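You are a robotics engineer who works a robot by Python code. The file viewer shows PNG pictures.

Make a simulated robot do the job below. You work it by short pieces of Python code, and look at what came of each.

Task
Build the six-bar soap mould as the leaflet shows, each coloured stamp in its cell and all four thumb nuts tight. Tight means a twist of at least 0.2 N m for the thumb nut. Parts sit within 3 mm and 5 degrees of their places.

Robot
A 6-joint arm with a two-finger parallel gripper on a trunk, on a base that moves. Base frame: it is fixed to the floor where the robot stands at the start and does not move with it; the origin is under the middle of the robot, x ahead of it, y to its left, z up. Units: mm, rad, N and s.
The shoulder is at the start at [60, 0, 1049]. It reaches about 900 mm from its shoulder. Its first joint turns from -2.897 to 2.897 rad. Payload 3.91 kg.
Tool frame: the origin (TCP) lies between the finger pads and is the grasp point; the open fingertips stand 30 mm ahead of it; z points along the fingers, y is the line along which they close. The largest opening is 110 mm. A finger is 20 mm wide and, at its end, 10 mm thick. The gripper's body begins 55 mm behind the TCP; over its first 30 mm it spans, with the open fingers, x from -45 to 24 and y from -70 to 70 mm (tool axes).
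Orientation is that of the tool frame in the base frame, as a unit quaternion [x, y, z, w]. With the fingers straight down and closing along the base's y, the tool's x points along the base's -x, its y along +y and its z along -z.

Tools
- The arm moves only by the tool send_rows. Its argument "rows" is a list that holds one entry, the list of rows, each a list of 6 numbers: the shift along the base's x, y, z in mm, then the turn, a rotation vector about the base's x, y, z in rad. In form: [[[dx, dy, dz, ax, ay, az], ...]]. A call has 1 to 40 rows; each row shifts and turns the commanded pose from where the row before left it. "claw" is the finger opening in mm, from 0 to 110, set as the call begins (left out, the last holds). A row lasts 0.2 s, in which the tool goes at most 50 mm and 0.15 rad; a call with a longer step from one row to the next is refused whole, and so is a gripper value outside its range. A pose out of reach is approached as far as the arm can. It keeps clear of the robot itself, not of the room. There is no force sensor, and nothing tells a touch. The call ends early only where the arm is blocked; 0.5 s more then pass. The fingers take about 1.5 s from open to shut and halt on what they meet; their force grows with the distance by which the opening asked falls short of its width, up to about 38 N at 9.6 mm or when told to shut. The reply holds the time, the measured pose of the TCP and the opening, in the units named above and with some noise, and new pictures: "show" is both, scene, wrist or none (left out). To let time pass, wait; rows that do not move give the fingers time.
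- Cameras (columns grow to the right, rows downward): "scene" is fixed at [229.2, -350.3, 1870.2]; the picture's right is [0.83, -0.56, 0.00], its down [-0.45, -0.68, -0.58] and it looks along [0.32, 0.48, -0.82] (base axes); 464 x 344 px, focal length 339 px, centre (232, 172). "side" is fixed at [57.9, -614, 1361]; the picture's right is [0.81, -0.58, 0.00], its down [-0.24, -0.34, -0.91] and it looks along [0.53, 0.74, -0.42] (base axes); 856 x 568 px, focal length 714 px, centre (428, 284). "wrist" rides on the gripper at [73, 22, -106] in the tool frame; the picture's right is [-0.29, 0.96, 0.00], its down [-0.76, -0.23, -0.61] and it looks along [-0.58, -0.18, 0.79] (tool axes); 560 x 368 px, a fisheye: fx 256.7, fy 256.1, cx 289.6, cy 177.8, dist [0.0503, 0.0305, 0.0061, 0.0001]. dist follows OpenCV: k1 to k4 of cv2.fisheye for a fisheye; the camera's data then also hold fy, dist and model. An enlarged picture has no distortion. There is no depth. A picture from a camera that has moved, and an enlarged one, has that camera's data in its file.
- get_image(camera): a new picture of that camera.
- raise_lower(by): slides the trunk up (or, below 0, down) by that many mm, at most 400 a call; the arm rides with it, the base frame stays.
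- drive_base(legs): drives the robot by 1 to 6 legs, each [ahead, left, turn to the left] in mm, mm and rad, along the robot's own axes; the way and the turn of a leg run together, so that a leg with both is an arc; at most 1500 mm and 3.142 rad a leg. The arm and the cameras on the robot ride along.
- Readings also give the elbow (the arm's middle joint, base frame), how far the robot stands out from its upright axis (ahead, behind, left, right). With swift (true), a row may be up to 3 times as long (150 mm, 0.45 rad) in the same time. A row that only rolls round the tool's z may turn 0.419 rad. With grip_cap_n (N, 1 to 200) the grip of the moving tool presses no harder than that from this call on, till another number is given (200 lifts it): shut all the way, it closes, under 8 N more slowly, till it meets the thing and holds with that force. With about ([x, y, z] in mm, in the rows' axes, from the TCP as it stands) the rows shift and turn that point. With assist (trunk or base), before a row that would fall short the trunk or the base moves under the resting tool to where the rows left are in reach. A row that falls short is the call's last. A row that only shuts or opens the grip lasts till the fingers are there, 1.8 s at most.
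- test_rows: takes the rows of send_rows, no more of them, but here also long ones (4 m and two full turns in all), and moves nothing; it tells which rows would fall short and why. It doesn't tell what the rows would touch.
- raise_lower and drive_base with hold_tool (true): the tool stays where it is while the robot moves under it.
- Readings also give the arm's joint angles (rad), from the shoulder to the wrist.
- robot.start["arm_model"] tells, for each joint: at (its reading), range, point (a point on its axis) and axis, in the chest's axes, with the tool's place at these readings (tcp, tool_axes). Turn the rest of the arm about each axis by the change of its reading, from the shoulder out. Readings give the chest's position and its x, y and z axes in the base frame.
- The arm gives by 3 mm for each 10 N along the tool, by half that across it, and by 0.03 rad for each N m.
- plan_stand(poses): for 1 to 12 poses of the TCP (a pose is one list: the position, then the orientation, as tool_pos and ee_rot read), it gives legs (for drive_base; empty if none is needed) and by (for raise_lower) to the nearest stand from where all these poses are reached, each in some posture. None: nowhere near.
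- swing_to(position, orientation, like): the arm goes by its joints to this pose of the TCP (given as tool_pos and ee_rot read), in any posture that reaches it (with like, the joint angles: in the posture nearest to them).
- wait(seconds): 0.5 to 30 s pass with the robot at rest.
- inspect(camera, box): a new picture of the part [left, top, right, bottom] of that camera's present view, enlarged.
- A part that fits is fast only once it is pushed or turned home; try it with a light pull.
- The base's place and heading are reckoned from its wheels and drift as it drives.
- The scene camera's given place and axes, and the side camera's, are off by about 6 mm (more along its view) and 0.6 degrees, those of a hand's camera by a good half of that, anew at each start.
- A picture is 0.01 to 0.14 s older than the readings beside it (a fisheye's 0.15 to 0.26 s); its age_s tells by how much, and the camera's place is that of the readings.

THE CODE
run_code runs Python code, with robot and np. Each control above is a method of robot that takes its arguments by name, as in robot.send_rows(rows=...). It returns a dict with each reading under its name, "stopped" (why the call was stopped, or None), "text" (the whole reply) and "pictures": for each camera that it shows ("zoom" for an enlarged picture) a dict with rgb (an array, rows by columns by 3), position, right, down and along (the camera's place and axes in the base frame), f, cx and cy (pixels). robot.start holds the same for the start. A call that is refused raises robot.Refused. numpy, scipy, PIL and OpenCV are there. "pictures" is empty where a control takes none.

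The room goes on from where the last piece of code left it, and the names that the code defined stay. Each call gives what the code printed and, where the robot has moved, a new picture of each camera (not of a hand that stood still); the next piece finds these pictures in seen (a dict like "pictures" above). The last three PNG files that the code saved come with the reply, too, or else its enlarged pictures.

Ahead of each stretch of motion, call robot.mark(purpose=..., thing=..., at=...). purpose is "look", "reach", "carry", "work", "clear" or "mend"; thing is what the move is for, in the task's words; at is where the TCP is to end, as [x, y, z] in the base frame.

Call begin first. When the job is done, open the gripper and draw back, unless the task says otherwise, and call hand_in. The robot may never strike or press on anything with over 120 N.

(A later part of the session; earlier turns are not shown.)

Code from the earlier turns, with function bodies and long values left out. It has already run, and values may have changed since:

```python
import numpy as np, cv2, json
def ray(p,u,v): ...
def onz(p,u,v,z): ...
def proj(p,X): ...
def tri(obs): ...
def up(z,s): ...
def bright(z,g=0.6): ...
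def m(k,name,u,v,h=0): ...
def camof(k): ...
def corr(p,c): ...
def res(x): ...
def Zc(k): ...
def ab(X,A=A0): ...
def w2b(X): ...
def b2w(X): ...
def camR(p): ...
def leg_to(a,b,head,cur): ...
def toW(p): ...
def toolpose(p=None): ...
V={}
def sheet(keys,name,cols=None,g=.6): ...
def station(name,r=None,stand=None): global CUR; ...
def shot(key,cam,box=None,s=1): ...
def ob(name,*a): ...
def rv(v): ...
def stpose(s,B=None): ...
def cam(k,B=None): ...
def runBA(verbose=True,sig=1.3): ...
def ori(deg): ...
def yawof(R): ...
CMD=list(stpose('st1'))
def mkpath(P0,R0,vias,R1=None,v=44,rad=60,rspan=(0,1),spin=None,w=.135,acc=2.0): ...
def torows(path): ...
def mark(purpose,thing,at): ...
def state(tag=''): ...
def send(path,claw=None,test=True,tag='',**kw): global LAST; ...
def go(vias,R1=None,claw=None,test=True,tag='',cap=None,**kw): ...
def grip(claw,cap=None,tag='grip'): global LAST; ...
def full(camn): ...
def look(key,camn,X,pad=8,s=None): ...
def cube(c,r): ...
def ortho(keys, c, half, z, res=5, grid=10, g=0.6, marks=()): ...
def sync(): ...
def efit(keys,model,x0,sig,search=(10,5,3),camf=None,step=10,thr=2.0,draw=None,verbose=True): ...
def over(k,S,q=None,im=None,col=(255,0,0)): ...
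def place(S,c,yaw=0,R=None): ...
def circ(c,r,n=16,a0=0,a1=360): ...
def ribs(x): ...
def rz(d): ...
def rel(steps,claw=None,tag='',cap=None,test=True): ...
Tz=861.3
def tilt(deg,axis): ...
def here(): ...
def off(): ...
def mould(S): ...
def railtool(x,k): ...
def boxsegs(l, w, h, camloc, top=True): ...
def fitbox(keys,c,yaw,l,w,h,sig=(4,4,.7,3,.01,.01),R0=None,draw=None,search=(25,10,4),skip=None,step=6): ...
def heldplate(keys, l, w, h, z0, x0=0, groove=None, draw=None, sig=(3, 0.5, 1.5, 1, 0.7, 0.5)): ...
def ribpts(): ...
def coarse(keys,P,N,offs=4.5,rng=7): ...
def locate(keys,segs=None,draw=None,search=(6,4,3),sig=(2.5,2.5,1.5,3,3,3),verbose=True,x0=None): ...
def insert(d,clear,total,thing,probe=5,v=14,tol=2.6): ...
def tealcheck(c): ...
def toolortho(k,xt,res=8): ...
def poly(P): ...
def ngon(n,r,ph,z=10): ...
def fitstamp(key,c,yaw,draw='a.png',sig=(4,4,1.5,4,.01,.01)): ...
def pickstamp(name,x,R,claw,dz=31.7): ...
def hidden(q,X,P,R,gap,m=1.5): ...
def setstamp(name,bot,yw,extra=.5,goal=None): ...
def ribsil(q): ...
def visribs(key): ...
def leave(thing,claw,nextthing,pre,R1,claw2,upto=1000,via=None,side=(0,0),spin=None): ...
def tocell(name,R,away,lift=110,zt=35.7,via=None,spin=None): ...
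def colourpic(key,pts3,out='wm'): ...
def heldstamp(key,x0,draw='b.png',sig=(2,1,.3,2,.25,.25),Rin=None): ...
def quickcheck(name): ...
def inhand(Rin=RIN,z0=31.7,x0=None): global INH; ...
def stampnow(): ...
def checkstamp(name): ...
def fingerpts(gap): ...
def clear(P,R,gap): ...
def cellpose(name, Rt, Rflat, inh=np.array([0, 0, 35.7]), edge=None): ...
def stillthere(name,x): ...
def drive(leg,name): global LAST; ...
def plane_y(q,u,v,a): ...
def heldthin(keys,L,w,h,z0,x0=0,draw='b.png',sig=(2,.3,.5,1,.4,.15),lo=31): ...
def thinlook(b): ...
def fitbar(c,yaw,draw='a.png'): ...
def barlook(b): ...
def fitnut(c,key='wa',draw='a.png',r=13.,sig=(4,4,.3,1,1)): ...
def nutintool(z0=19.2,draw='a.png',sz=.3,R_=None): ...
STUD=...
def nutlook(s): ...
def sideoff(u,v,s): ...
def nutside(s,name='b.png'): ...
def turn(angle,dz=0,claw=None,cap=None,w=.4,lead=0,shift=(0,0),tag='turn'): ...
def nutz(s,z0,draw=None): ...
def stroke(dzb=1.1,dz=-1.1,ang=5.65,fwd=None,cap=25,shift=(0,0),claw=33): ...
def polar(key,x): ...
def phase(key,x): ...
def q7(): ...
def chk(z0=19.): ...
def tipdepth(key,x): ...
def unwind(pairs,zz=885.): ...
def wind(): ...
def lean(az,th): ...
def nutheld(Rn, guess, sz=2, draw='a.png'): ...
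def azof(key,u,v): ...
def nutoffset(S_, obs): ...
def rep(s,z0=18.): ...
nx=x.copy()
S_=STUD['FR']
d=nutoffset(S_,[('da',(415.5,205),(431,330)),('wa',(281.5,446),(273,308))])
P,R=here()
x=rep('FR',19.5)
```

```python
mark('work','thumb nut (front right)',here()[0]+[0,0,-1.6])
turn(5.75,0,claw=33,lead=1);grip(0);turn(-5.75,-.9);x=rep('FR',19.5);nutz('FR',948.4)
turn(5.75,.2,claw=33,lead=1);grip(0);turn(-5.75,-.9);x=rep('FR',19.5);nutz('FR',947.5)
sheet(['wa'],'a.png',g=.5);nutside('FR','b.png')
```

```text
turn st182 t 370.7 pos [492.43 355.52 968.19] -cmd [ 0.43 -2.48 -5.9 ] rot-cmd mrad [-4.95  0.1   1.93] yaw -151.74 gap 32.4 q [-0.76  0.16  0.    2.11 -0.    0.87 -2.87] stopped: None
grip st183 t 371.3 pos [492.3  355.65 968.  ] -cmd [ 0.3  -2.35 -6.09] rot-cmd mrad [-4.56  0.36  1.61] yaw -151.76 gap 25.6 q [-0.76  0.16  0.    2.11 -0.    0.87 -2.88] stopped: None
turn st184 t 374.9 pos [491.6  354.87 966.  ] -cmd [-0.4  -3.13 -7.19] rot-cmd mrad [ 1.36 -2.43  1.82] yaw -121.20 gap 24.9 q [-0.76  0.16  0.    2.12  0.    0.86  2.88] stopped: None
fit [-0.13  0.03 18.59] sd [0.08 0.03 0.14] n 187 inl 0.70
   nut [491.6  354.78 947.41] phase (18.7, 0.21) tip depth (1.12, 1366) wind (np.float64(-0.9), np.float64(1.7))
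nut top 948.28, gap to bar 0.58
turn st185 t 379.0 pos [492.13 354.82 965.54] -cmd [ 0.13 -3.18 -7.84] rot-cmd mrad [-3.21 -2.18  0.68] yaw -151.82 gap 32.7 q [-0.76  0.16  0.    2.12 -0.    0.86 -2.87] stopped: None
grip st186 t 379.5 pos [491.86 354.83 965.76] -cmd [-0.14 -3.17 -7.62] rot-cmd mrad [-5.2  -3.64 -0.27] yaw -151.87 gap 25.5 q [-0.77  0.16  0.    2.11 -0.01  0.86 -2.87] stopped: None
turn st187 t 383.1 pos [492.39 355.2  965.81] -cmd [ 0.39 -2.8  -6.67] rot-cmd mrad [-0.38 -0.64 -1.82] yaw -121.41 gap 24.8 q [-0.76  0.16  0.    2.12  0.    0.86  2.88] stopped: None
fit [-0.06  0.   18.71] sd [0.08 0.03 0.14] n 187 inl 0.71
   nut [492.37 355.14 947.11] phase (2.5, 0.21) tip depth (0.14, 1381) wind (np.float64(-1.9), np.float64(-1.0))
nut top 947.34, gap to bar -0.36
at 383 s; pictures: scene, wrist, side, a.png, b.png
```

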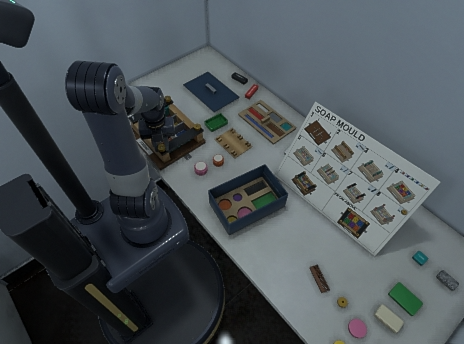

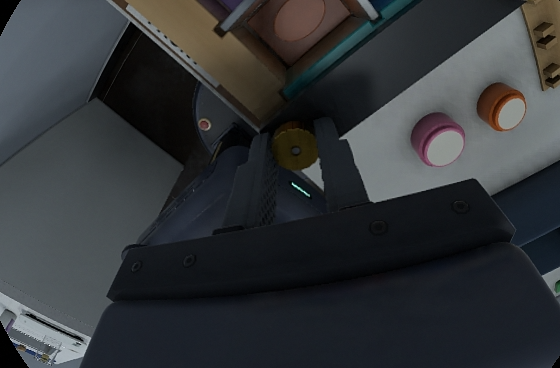

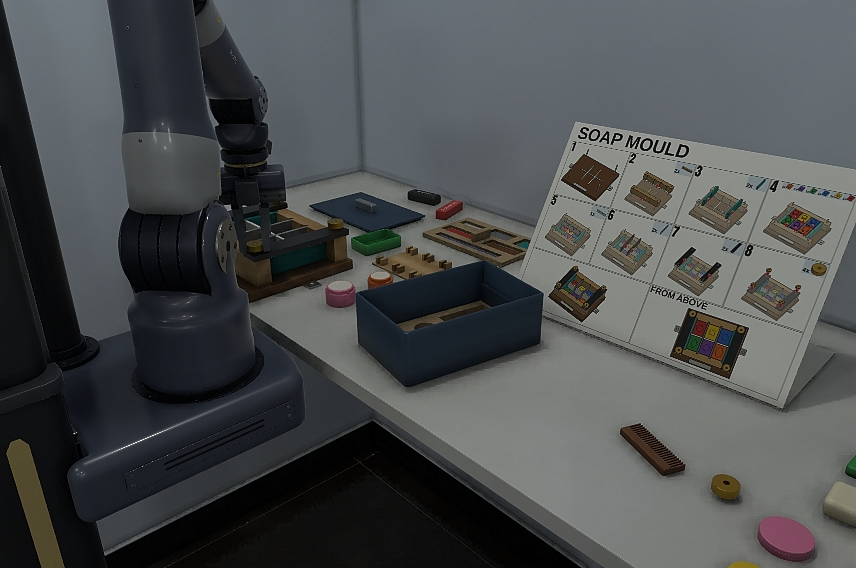

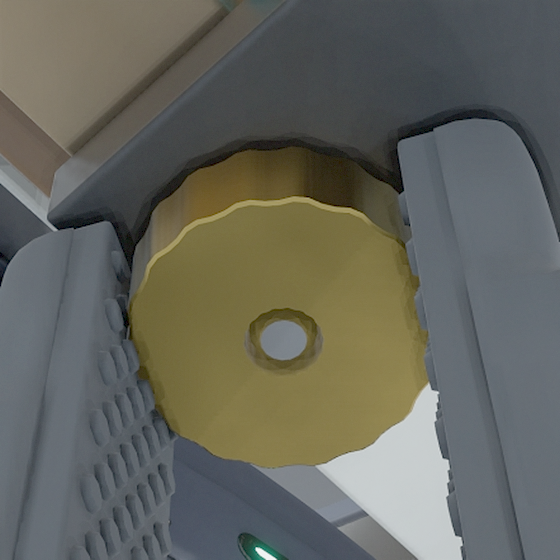

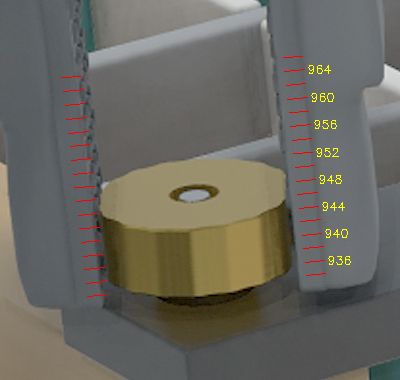

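```python
mark('work','thumb nut (front right)',here()[0]+[0,0,.5])
turn(5.3,1.1,claw=33,lead=1);grip(0);x=rep('FR',19.5)
turn(-3.1,-.4);x=rep('FR',19.5)
turn(-.45,0,w=.2);x=rep('FR',19.5)
sheet(['wa'],'a.png',g=.5);nutz('FR',946.8)
```

```text
turn st188 t 387.0 pos [492.1  355.06 967.06] -cmd [ 0.1  -2.94 -6.52] rot-cmd mrad [-6.99 -0.86  2.  ] yaw -177.52 gap 32.8 q [-0.77  0.16  0.    2.11 -0.01  0.87 -2.42] stopped: None
grip st189 t 387.5 pos [491.94 354.61 966.71] -cmd [-0.06 -3.39 -6.87] rot-cmd mrad [-7.86 -1.28  1.95] yaw -177.53 gap 25.8 q [-0.77  0.16  0.    2.11 -0.01  0.87 -2.42] stopped: None
fit [-0.9   0.04 19.29] sd [0.08 0.03 0.14] n 185 inl 0.75
   nut [491.07 354.38 947.42] phase (5.6, 0.18) tip depth (0.22, 1375) wind (np.float64(-1.9), np.float64(1.8))
turn st190 t 389.7 pos [491.42 354.93 966.06] -cmd [-0.58 -3.07 -7.12] rot-cmd mrad [-1.    0.56  3.74] yaw 4.96 gap 24.7 q [-0.76  0.16  0.    2.12 -0.    0.86  0.67] stopped: None
fit [ 0.27  0.04 19.23] sd [0.09 0.03 0.15] n 174 inl 0.72
   nut [491.13 354.92 946.83] phase (9.5, 0.18) tip depth (-0.2, 1452) wind (np.float64(1.1), np.float64(4.4))
turn st191 t 391.0 pos [490.88 355.13 966.44] -cmd [-1.12 -2.87 -6.74] rot-cmd mrad [-0.18  0.3  10.9 ] yaw -20.41 gap 25.4 q [-0.76  0.16  0.    2.12  0.    0.86  1.11] stopped: None
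fit [ 0.84  0.   19.45] sd [0.08 0.03 0.14] n 187 inl 0.73
   nut [490.09 355.42 946.99] phase (19.1, 0.2) tip depth (-0.2, 1457) wind (np.float64(10.1), np.float64(11.5))
nut top 947.28, gap to bar -0.42
at 391 s; pictures: scene, wrist, side, a.png
```

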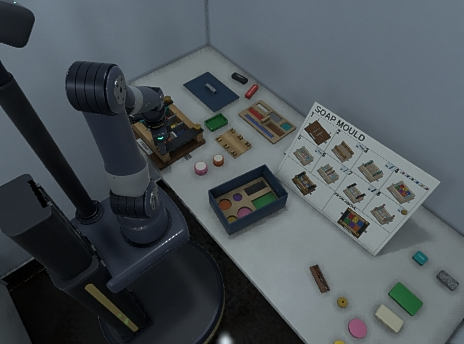

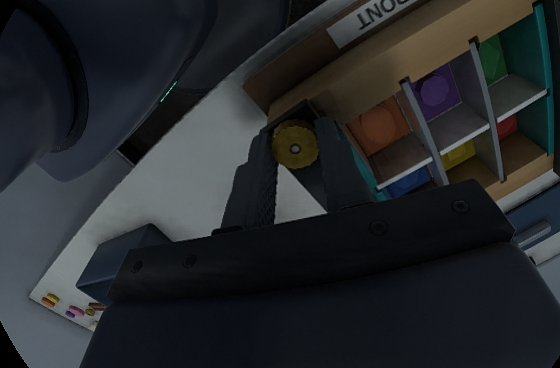

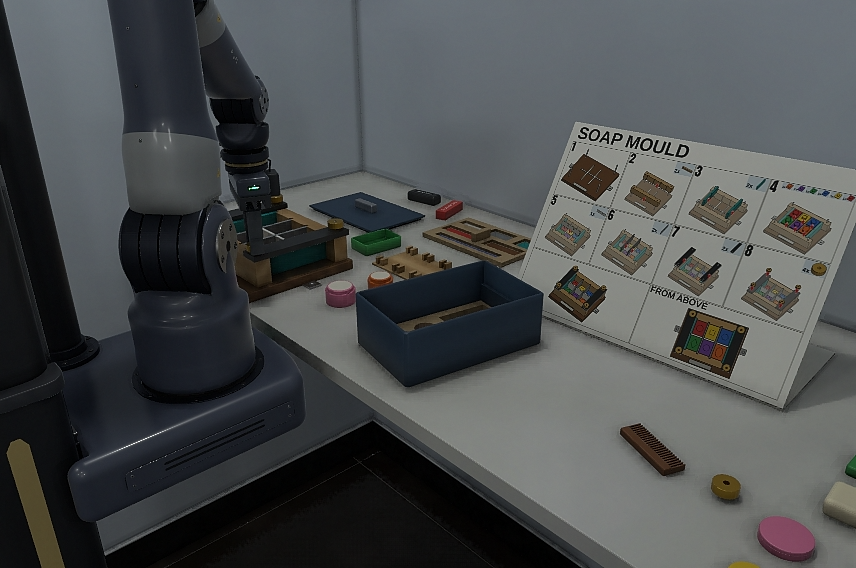

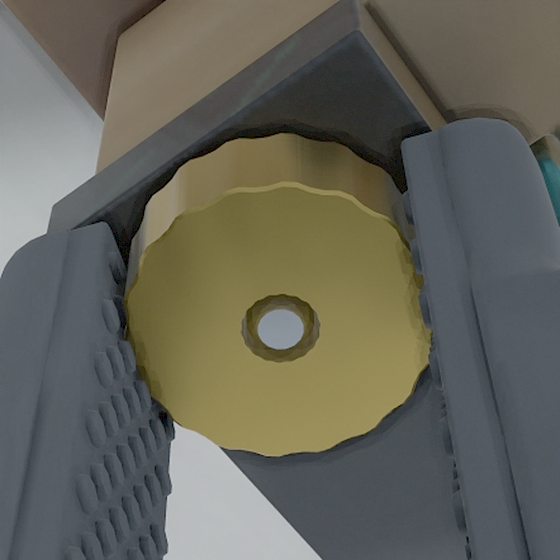

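```python
turn(-.58,0,w=.2);x=rep('FR',19.5)
look('da','side',cube(np.array([594.5,-393.8,869]),30));sheet(['da'],'a.png',g=.6)
```

```text
turn st192 t 392.2 pos [492.37 355.39 966.63] -cmd [ 0.37 -2.61 -6.55] rot-cmd mrad [ 0.85 -5.08 12.05] yaw -53.58 gap 25.3 q [-0.76  0.16  0.    2.12 -0.    0.86  1.7 ] stopped: None
fit [ 0.39 -0.02 19.57] sd [0.08 0.03 0.14] n 187 inl 0.72
   nut [492.22 355.71 947.06] phase (6.3, 0.2) tip depth (-0.21, 1436) wind (np.float64(7.1), np.float64(11.9))
at 392 s; pictures: scene, wrist, side, a.png
```

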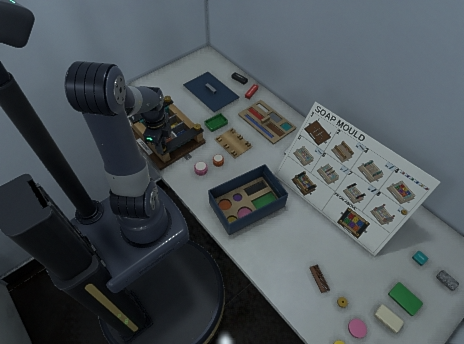

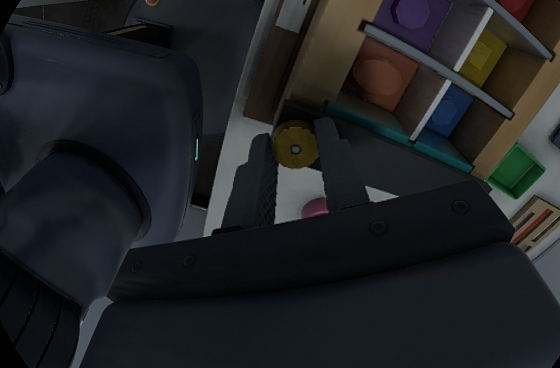

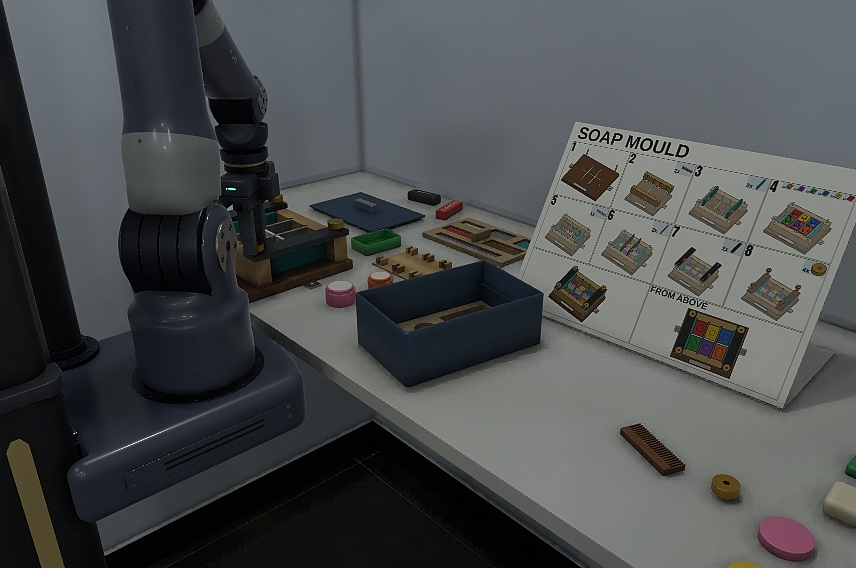

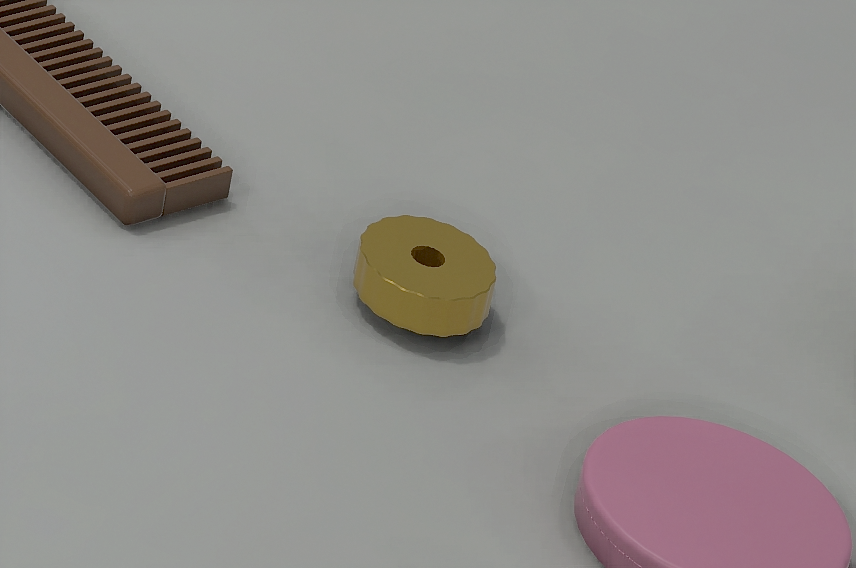

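```python
print('comb end',onz(cam('da'),125,222,Tz),onz(cam('da'),232,198,Tz),'pink',onz(cam('da'),600,430,Tz+10))
N2=np.array([594.8,-391.0,874.3]);pre=N2+[0,0,57];O=np.array([.6,2.9,6.2])
mark('clear','thumb nut (front right)',[492,355,1015])
grip(38)
mark('reach','thumb nut (fourth)',pre)
go([[CMD[0][0],CMD[0][1],1025],[585,170,1025],[595,-372,1015]+O,pre+O],ori(35),rad=55,rspan=(.06,.93),spin=np.radians((35-yawof(CMD[1]))%360),acc=3.)
x=fitnut(N2,r=13.4);print(x,off())
```

```text
comb end [ 572.34 -336.74  861.3 ] [ 597.18 -348.52  861.3 ] pink [ 574.37 -440.31  871.3 ]
grip st193 t 392.7 pos [493.75 355.31 965.55] -cmd [ 1.75 -2.69 -7.63] rot-cmd mrad [-0.99 -4.63  1.39] yaw -54.19 gap 38.0 q [-0.76  0.16  0.    2.12 -0.01  0.86  1.71] stopped: None
 st194 t 398.3 pos [ 592.96 -391.51  931.36] -cmd [-2.44 -3.41 -6.14] rot-cmd mrad [ 5.18  3.63 -4.29] yaw 34.75 gap 38.0 q [ 1.08  1.12  0.    0.66  0.    1.37 -1.7 ] stopped: None
fit [ 594.1  -389.91  874.35   13.5     3.47] sd [0.13 0.05 0.3  0.03 0.03] n 208 inl 0.71
[ 594.1  -389.91  874.35   13.5     3.47] [2.44 3.41 6.14]
at 398 s; pictures: scene, wrist, side, a.png
```

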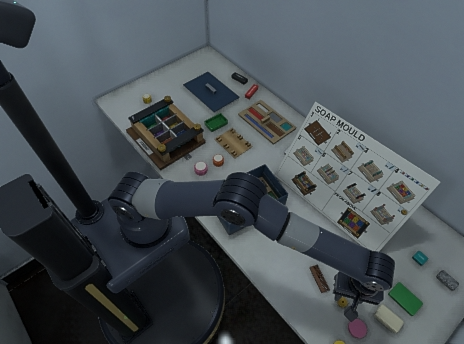

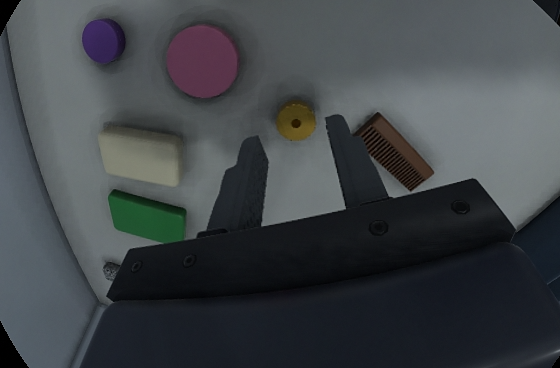

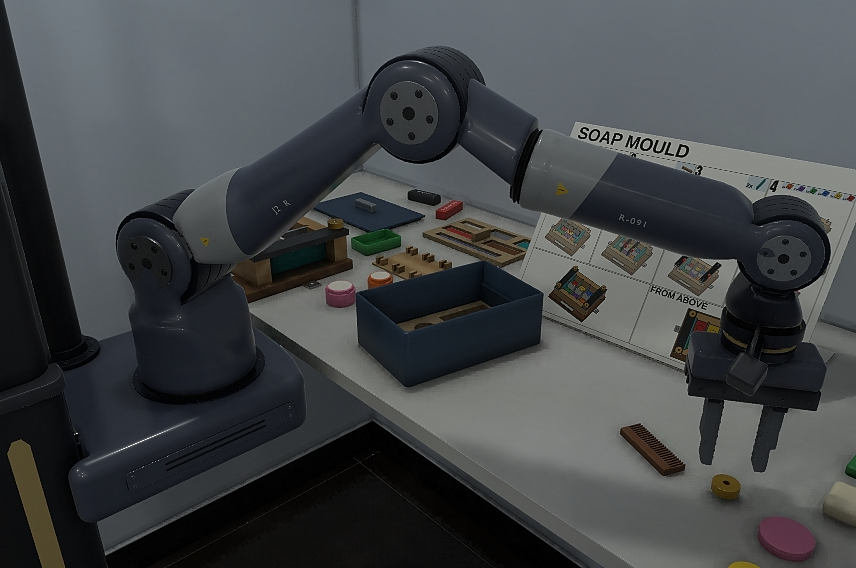

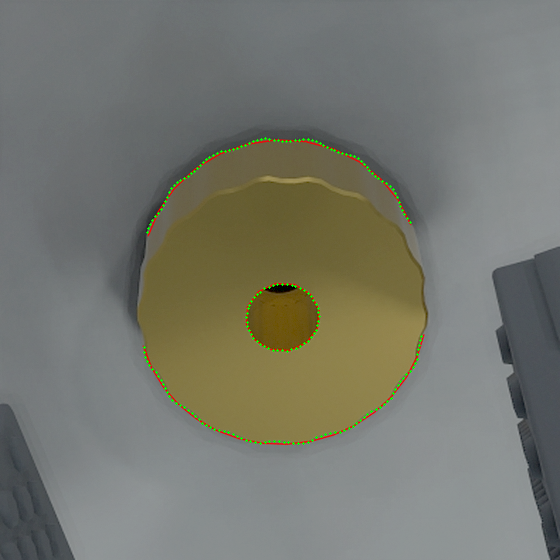

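```python
N2=x[:3].copy();G=N2+[0,0,19.6];o=np.array([1.7,3.2,6.2])
mark('reach','thumb nut (fourth)',G)
go([G+o+[0,0,14],G+o],v=22,rad=10,acc=2.5)
x=nutintool(19.3,sz=2);P,R=here();print(P+R.apply(x),R.apply([x[0],x[1],0]))
look('da','side',cube(N2-[0,0,5],22));sheet(['da'],'b.png',g=.6)
```

```text
st195 t 399.6 pos [ 593.75 -389.86  892.63] -cmd [-2.05 -3.14 -7.51] rot-cmd mrad [ 6.39  3.61 -3.93] yaw 34.77 gap 38.0 q [ 1.08  1.16  0.    0.7   0.    1.29 -1.69] stopped: None
fit [ 0.05 -1.63 20.11] sd [0.07 0.03 0.13] n 224 inl 0.70
[ 594.58 -391.1   872.51] [ 0.89 -1.37 -0.01]
at 400 s; pictures: scene, wrist, side, a.png, b.png
```

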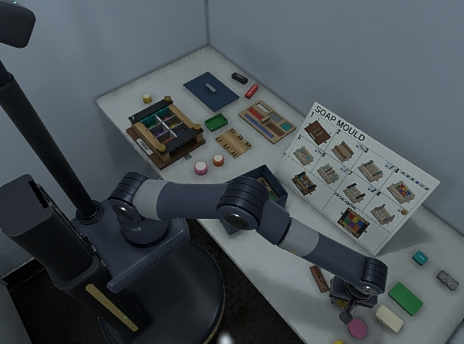

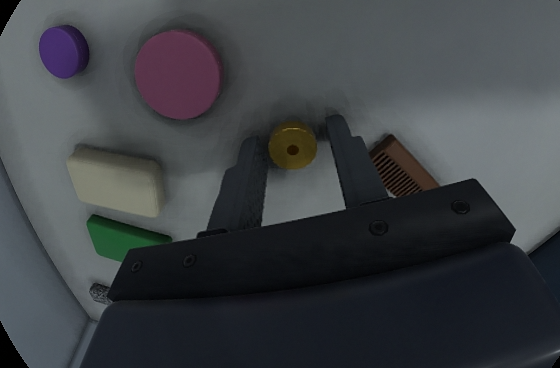

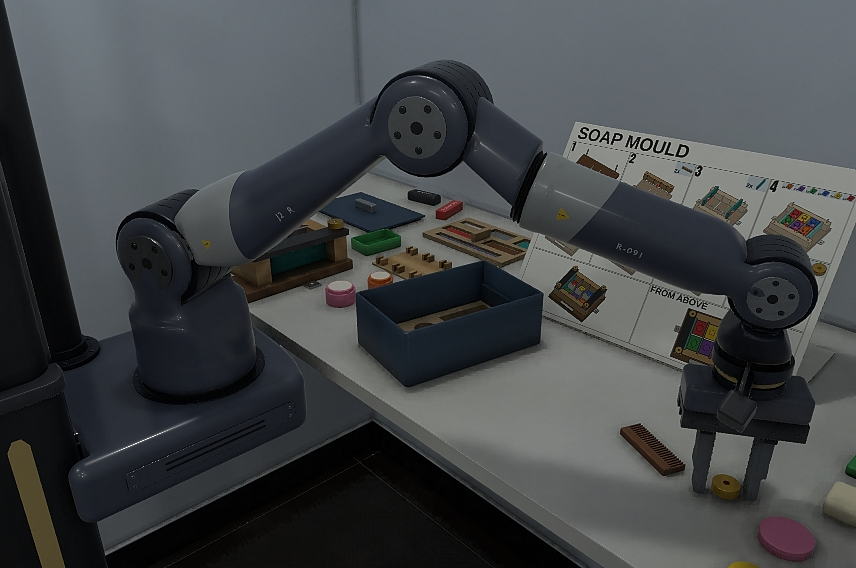

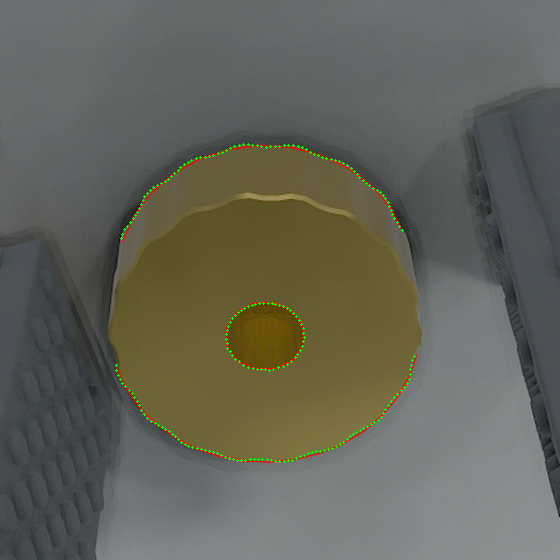

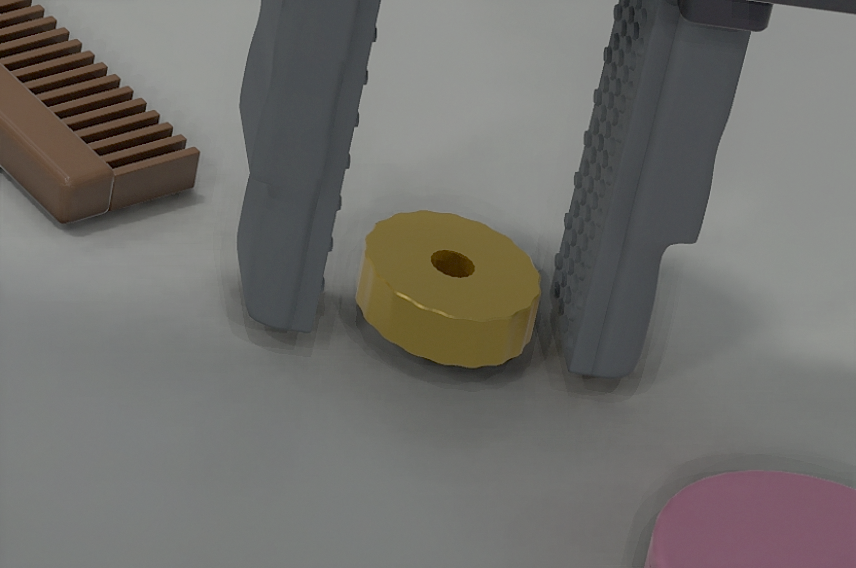

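```python
rel([[.8,-1.3,0]],claw=0,cap=200);grip(0)
x=nutintool(19,sz=2);P,R=here();print(P+R.apply(x));nx=x.copy()
```

```text
st196 t 400.2 pos [ 594.53 -391.01  893.17] -cmd [-2.07 -3.   -6.98] rot-cmd mrad [ 8.72  6.27 -3.22] yaw 34.82 gap 25.9 q [ 1.08  1.17  0.    0.68  0.    1.3  -1.69] stopped: None
grip st197 t 400.5 pos [ 594.58 -391.07  893.17] -cmd [-2.02 -3.06 -6.97] rot-cmd mrad [ 8.62  6.17 -3.19] yaw 34.82 gap 25.9 q [ 1.08  1.17  0.    0.68  0.    1.3  -1.69] stopped: None
fit [-0.42  0.03 19.63] sd [0.08 0.03 0.14] n 187 inl 0.71
[ 594.79 -390.64  873.55]
at 401 s; pictures: scene, wrist, side, a.png
```

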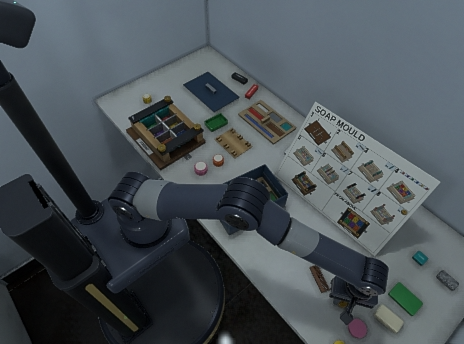

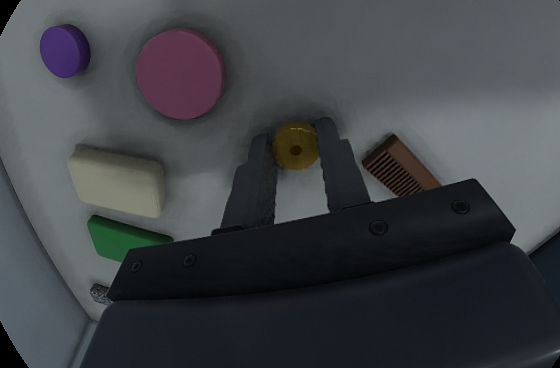

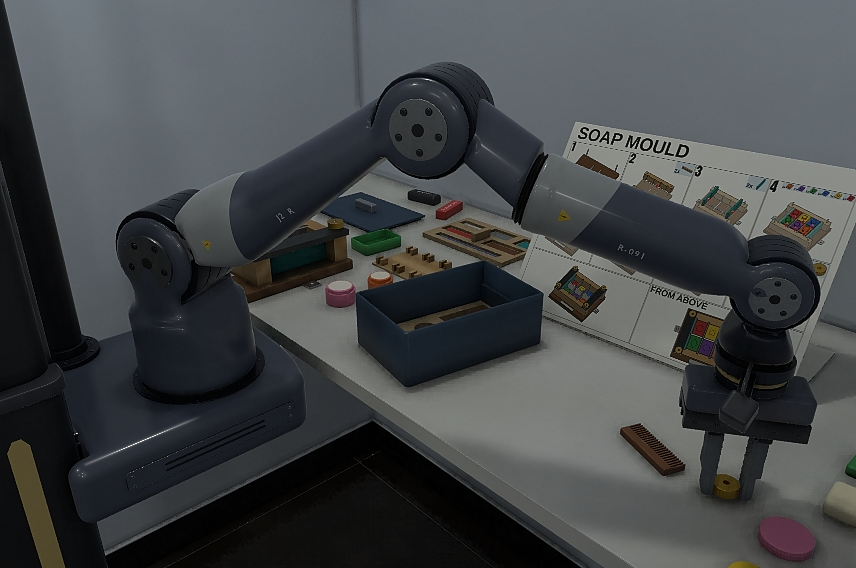

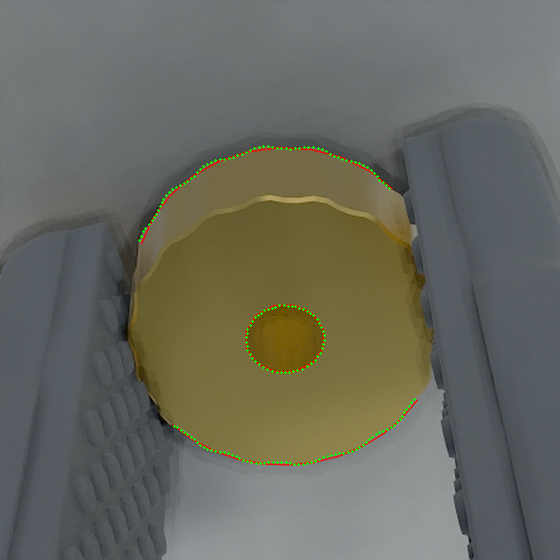

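```python
S_=STUD['FL'];Rp=ori(227.4);O=np.array([.6,3.1,6.7]);H=np.r_[S_[:2]+[-.4,2.6],947.4+24+13+nx[2]]-Rp.apply([nx[0],nx[1],0])
mark('carry','thumb nut (fourth) to the front-left stud',H)
go([[595,-380,1032],[585,190,1032],H+O+[5,-18,20],H+O],Rp,rad=90,rspan=(.04,.95),spin=np.radians(227.4-35),acc=3.,w=.145)
LAST=robot.wait(seconds=.5);state('hover')
x=nutintool(nx[2],sz=2,draw=None);P,R=here();print(P+R.apply(x))
shot('wa','wrist',[245,60,345,175]);look('sa','scene',cube(S_+[0,0,10],25))
sheet(['wa'],'a.png',g=.5);sheet(['sa'],'c.png',g=.5)
```

```text
st198 t 407.4 pos [ 492.42  549.87 1002.48] -cmd [-0.25 -2.86 -8.25] rot-cmd mrad [-3.56  0.23 -1.86] yaw -132.71 gap 25.9 q [-1.1   0.47  0.    1.57  0.    1.1  -2.87] stopped: None
hover st199 t 407.9 pos [ 492.86  549.39 1002.8 ] -cmd [ 0.19 -3.34 -7.93] rot-cmd mrad [-3.79  0.32 -1.83] yaw -132.71 gap 25.9 q [-1.1   0.47  0.    1.57  0.    1.1  -2.87] stopped: None
fit [-0.41  0.04 19.58] sd [0.08 0.03 0.14] n 187 inl 0.70
[492.6  548.99 983.21]
at 408 s; pictures: scene, wrist, side, a.png, c.png
```

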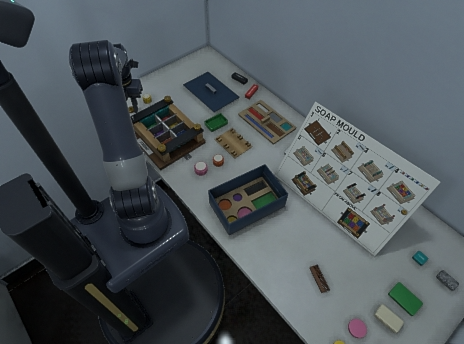

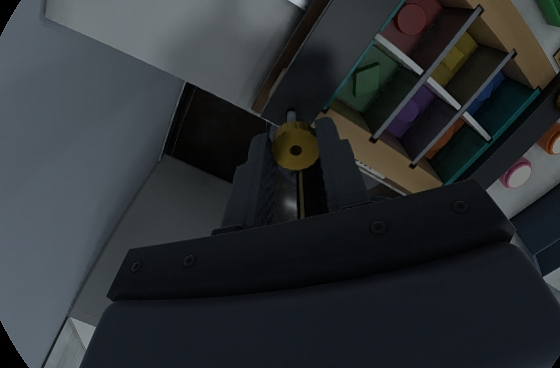

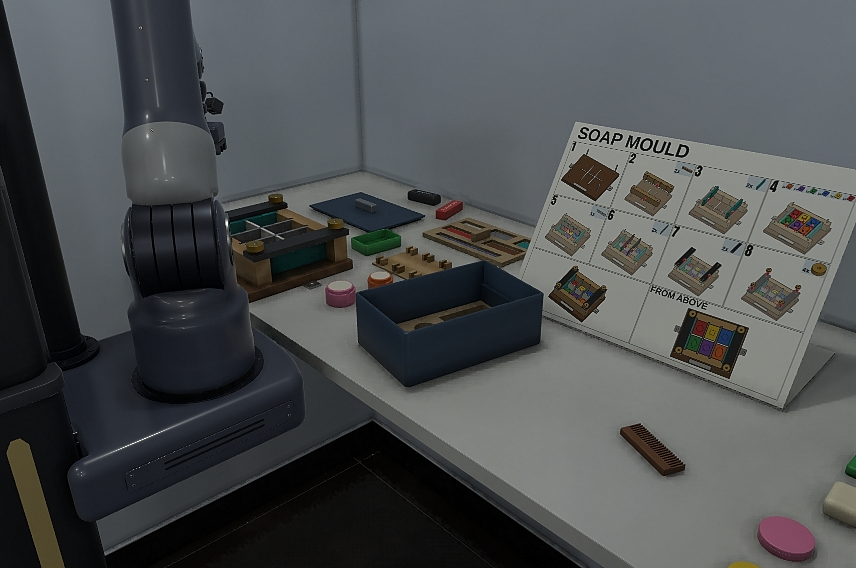

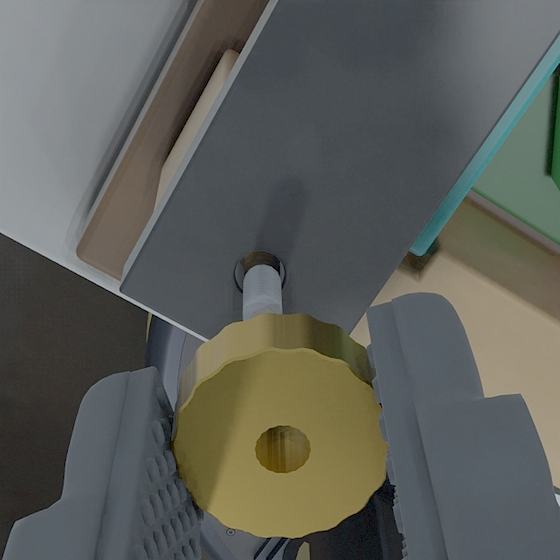

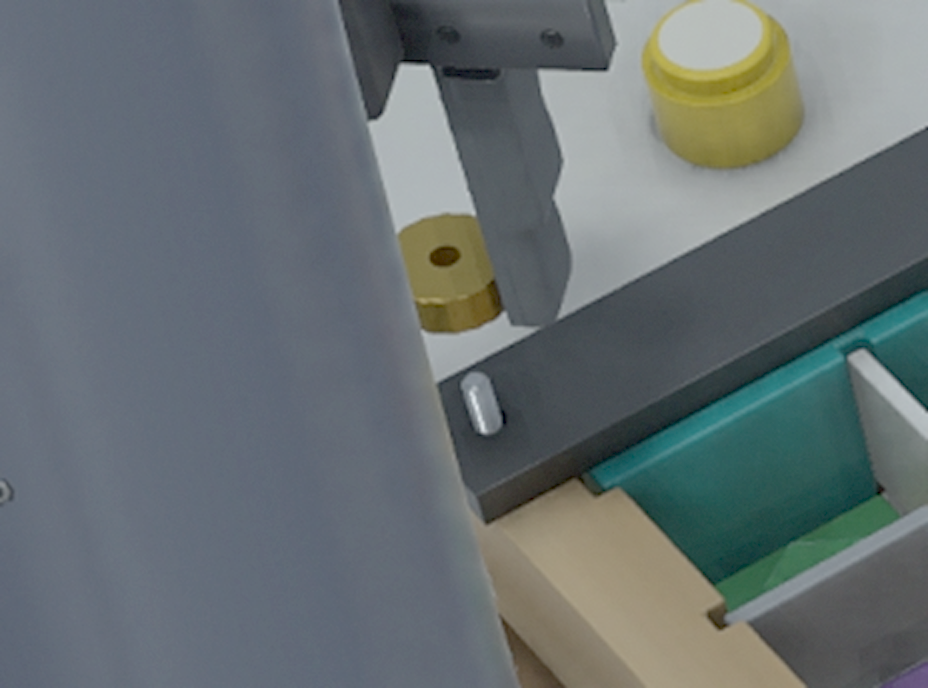

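```python
d=nutoffset(S_,[('sa',(444.5,256),(482.5,403.5)),('wa',(283,449),(262.5,292))]);print(d)
sw=onz(cam('wa'),262,281,933.7);print('hole in bar',onz(cam('wa'),260,273,933.7),'stud',sw,'nut',P+R.apply(x),'nut-stud',(P+R.apply(x)-sw)[:2])
print('bar corners/edges',[onz(cam('wa'),u,v,933.7) for u,v in((120,291),(277,2),(352,333),(556,38))])
V['whigh']=V['wa']
```

```text
sa az 71 lateral -1.83
wa az -149 lateral 2.33
[ 1.27 -1.96]
hole in bar [492.59 551.92 933.7 ] stud [491.62 550.99 933.7 ] nut [492.6  548.99 983.21] nut-stud [ 0.98 -2.  ]
bar corners/edges [array([478.88, 569.33, 933.7 ]), array([526.84, 569.58, 933.7 ]), array([491.37, 534.02, 933.7 ]), array([542.41, 534.23, 933.7 ])]
at 408 s; pictures: none, as the robot has not moved
```

```python
mark('carry','thumb nut (fourth) onto the front-left stud',P+[-1.1,2.,-32.5])
rel([[-.4,.9,-3],[-.4,.9,-7],[-.2,.2,-7],[0,0,-3],[0,0,-.4],[0,0,0],[0,0,0]])
x=nutintool(nx[2],sz=2,draw=None);P,R=here();print(P+R.apply(x))
shot('wa','wrist',[245,60,345,175]);look('sa','scene',cube(S_+[0,0,5],18))
sheet(['wa'],'a.png',g=.5);sheet(['sa'],'c.png',g=.5)
```

```text
st200 t 409.4 pos [492.2  551.   984.03] -cmd [ 0.54 -3.73 -6.3 ] rot-cmd mrad [-4.85  2.15 -1.94] yaw -132.71 gap 25.9 q [-1.1   0.5   0.    1.59  0.    1.05 -2.87] stopped: None
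fit [-0.38  0.03 19.53] sd [0.08 0.03 0.14] n 187 inl 0.68
[491.93 550.6  964.5 ]
at 409 s; pictures: scene, wrist, side, a.png, c.png
```

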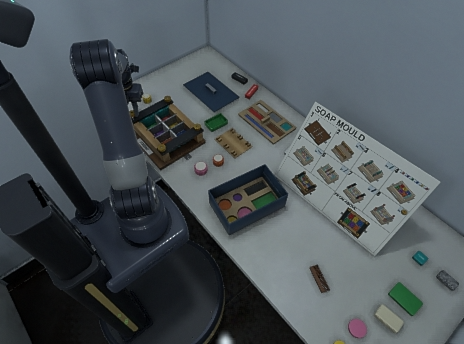

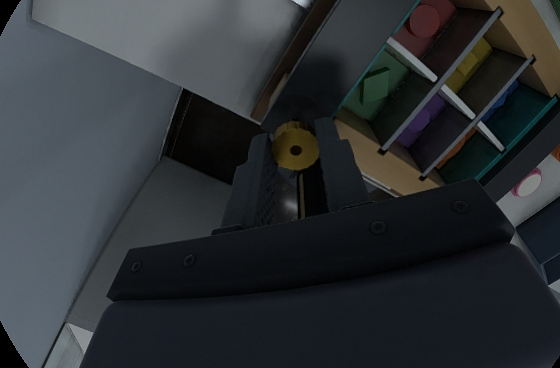

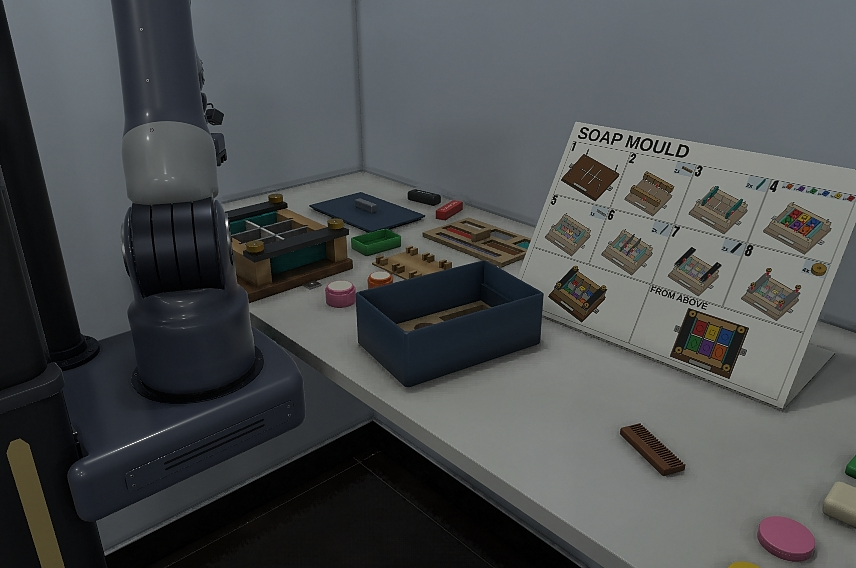

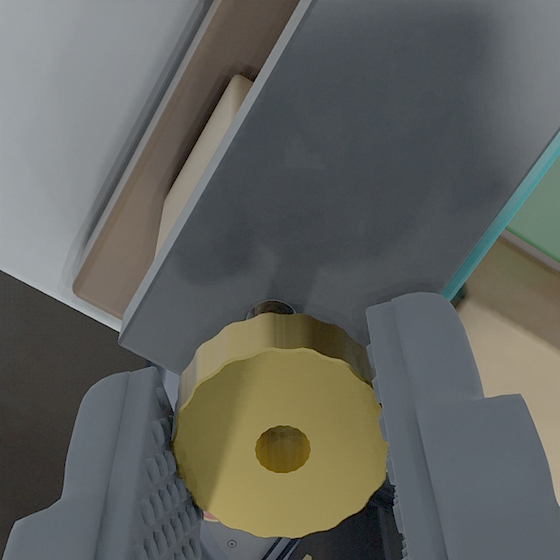

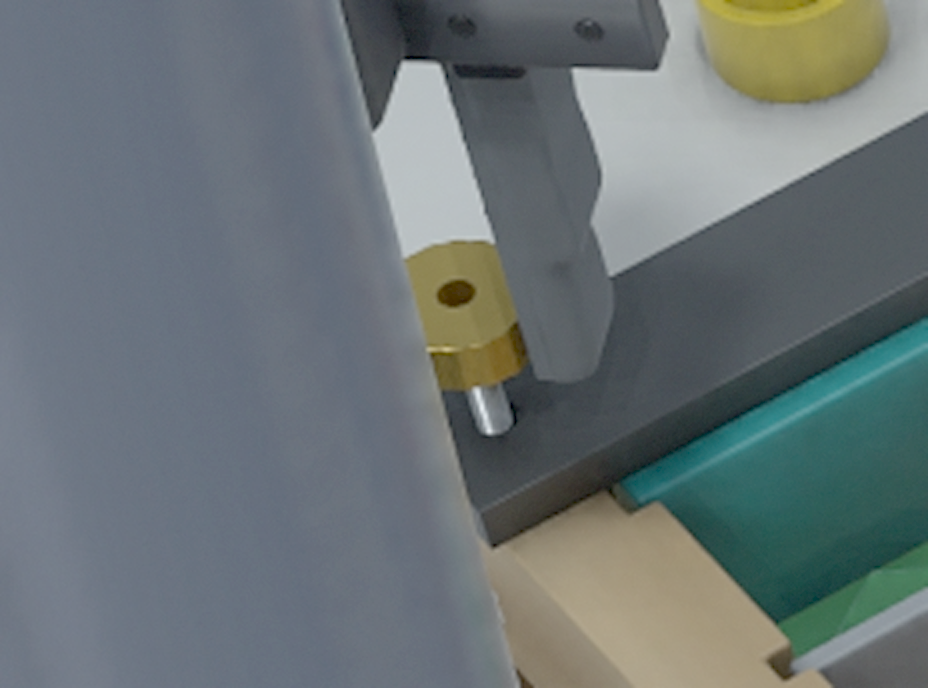

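```python
d=nutoffset(S_,[('sa',(455.5,293),(491,410)),('wa',(283,449),(274,316))]);print(d)
c_lo=onz(cam('wa'),119,343,933.7);c_hi=onz(cam('whigh'),120,291,933.7)
r_lo=onz(cam('wa'),271.5,299.5,933.7);r_hi=onz(cam('whigh'),260,251,933.7)
print(c_lo-c_hi,r_lo-r_hi,'nut-stud',(P+R.apply(x)-sw-(c_lo-c_hi+r_lo-r_hi)/2)[:2])
print('bar edges',[onz(cam('wa'),u,v,933.7) for u,v in((119,343),(312,2),(442,291),(558,131))])
print('scene nut z',[onz(cam('sa'),455.5,293,z)[:2] for z in(963,964,965)],onz(cam('sa'),495,424,933.7))
```

```text
sa az 71 lateral -0.32
wa az -147 lateral 0.65
[ 0.1 -0.7]
[0.39 0.34 0.  ] [0.5  0.49 0.  ] nut-stud [-0.14 -0.8 ]
bar edges [array([479.28, 569.67, 933.7 ]), array([531.31, 569.7 , 933.7 ]), array([509.3 , 534.38, 933.7 ]), array([534.5 , 534.51, 933.7 ])]
scene nut z [array([492.86, 548.28]), array([492.51, 547.26]), array([492.17, 546.24])] [491.6  545.79 933.7 ]
at 409 s; pictures: none, as the robot has not moved
```

```python
rel([[0,.7,-1.0],[0,0,-2.2],[0,0,-2.8],[0,0,-3.2],[0,0,-3],[0,0,-1.5],[0,0,0]])
x=nutintool(nx[2],sz=2,draw=None);P,R=here();print(P+R.apply(x),tipdepth('wa',x))
look('sa','scene',cube(S_+[0,0,0],18));sheet(['wa'],'a.png',g=.5);sheet(['sa'],'c.png',g=.5)
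```

```text
st201 t 410.9 pos [491.68 551.07 969.63] -cmd [ 0.01 -4.36 -7.  ] rot-cmd mrad [-6.77 -0.8  -2.33] yaw -132.73 gap 25.9 q [-1.11  0.52  0.    1.6  -0.    1.02 -2.86] stopped: None
fit [-0.53  0.01 19.81] sd [0.08 0.03 0.14] n 186 inl 0.66
[491.34 550.53 949.82] (4.29, 304)
at 411 s; pictures: scene, wrist, side, a.png, c.png
```

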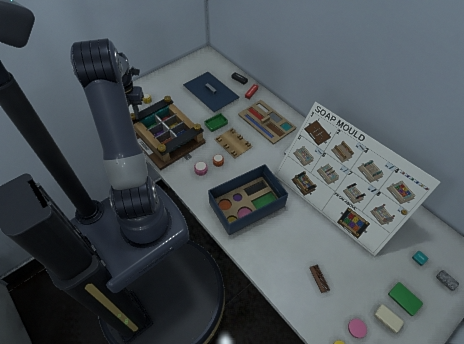

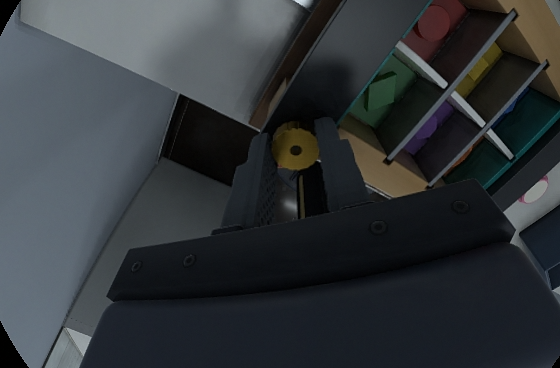

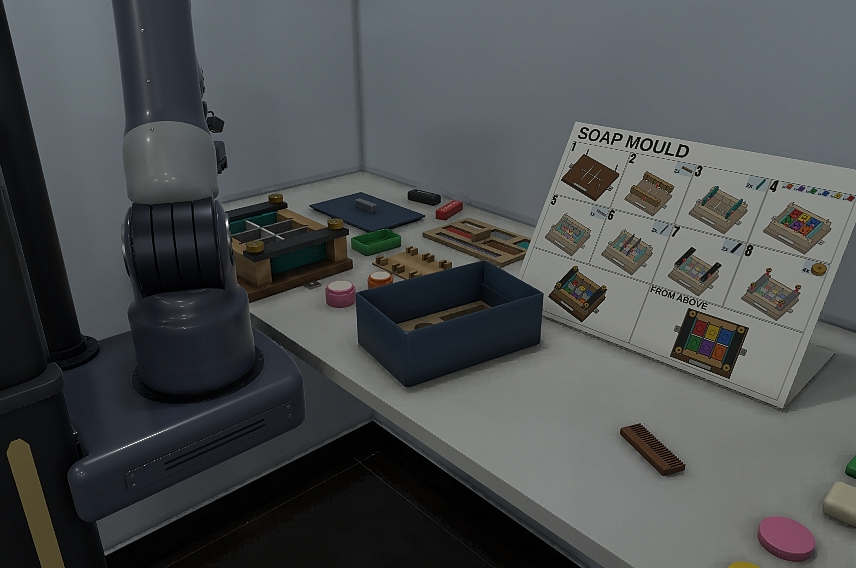

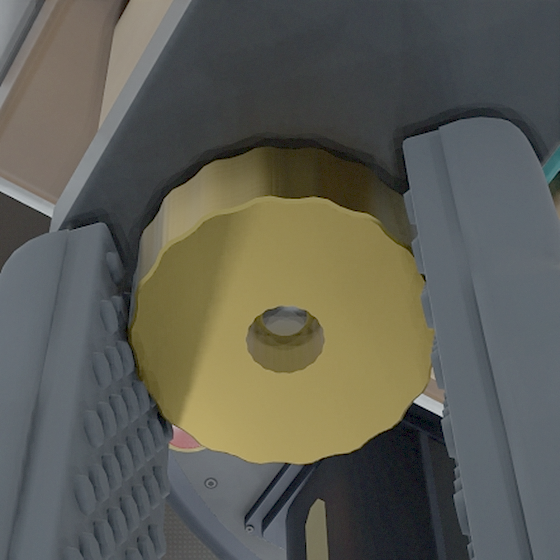

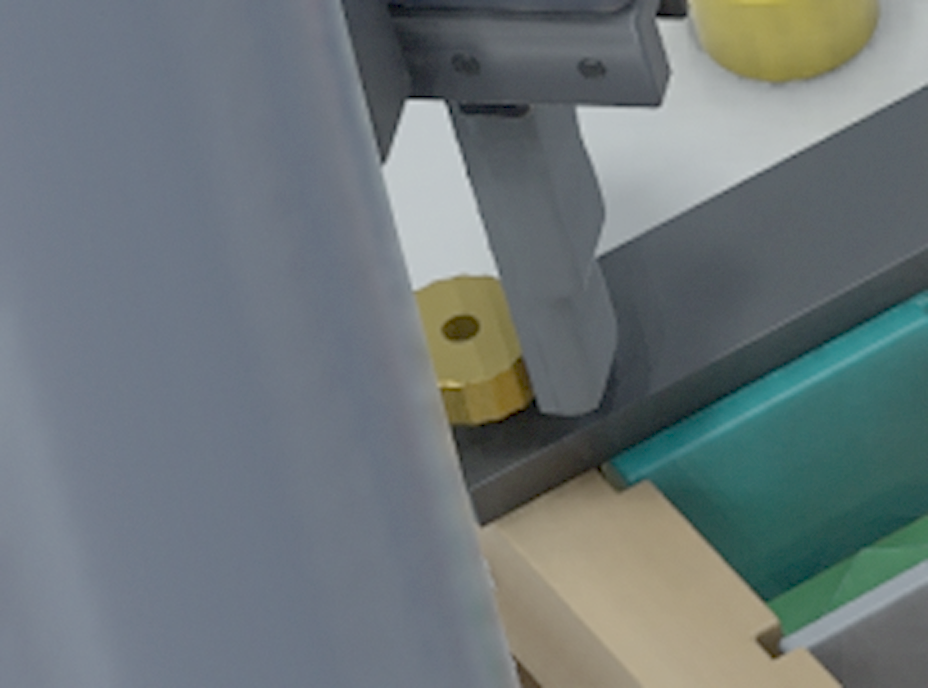

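```python
mark('work','thumb nut (front left)',here()[0]+[0,0,-2])
turn(-5.73,-1.2);x=rep('FL',19.7);V['w0']=V['wa']
turn(5.75,.2,claw=33,lead=1);grip(0);turn(-5.75,-.9);x=rep('FL',19.5)
sheet(['w0','wa'],'a.png',g=.5)
```

```text
turn st202 t 414.5 pos [490.67 550.46 968.17] -cmd [-1.   -4.97 -7.26] rot-cmd mrad [0.18 0.94 2.2 ] yaw -100.78 gap 25.9 q [-1.1   0.52  0.    1.61  0.    1.01  2.86] stopped: None
fit [-0.33  0.   19.4 ] sd [0.08 0.03 0.15] n 185 inl 0.70
   nut [490.59 550.14 948.77] phase (8.2, 0.19) tip depth (2.79, 1141) wind (np.float64(1.0), np.float64(2.5))
turn st203 t 418.5 pos [492.62 550.4  968.39] -cmd [ 0.95 -5.03 -7.24] rot-cmd mrad [-7.64 -4.15 -5.92] yaw -131.79 gap 32.9 q [-1.11  0.53  0.    1.61 -0.01  1.01 -2.88] stopped: None
grip st204 t 419.0 pos [492.12 551.67 967.98] -cmd [ 0.45 -3.76 -7.65] rot-cmd mrad [-9.34 -5.13 -5.55] yaw -131.77 gap 25.8 q [-1.11  0.53  0.    1.61 -0.01  1.01 -2.88] stopped: None
turn st205 t 423.0 pos [491.76 551.44 967.18] -cmd [ 0.09 -4.   -7.55] rot-cmd mrad [-1.24  1.02 -5.88] yaw -101.24 gap 25.6 q [-1.11  0.53  0.    1.61  0.    1.    2.87] stopped: None
fit [-0.66  0.04 18.11] sd [0.08 0.03 0.14] n 184 inl 0.67
   nut [491.65 550.76 949.07] phase (18.6, 0.19) tip depth (2.0, 1339) wind (np.float64(-7.0), np.float64(-4.6))
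at 423 s; pictures: scene, wrist, side, a.png
```

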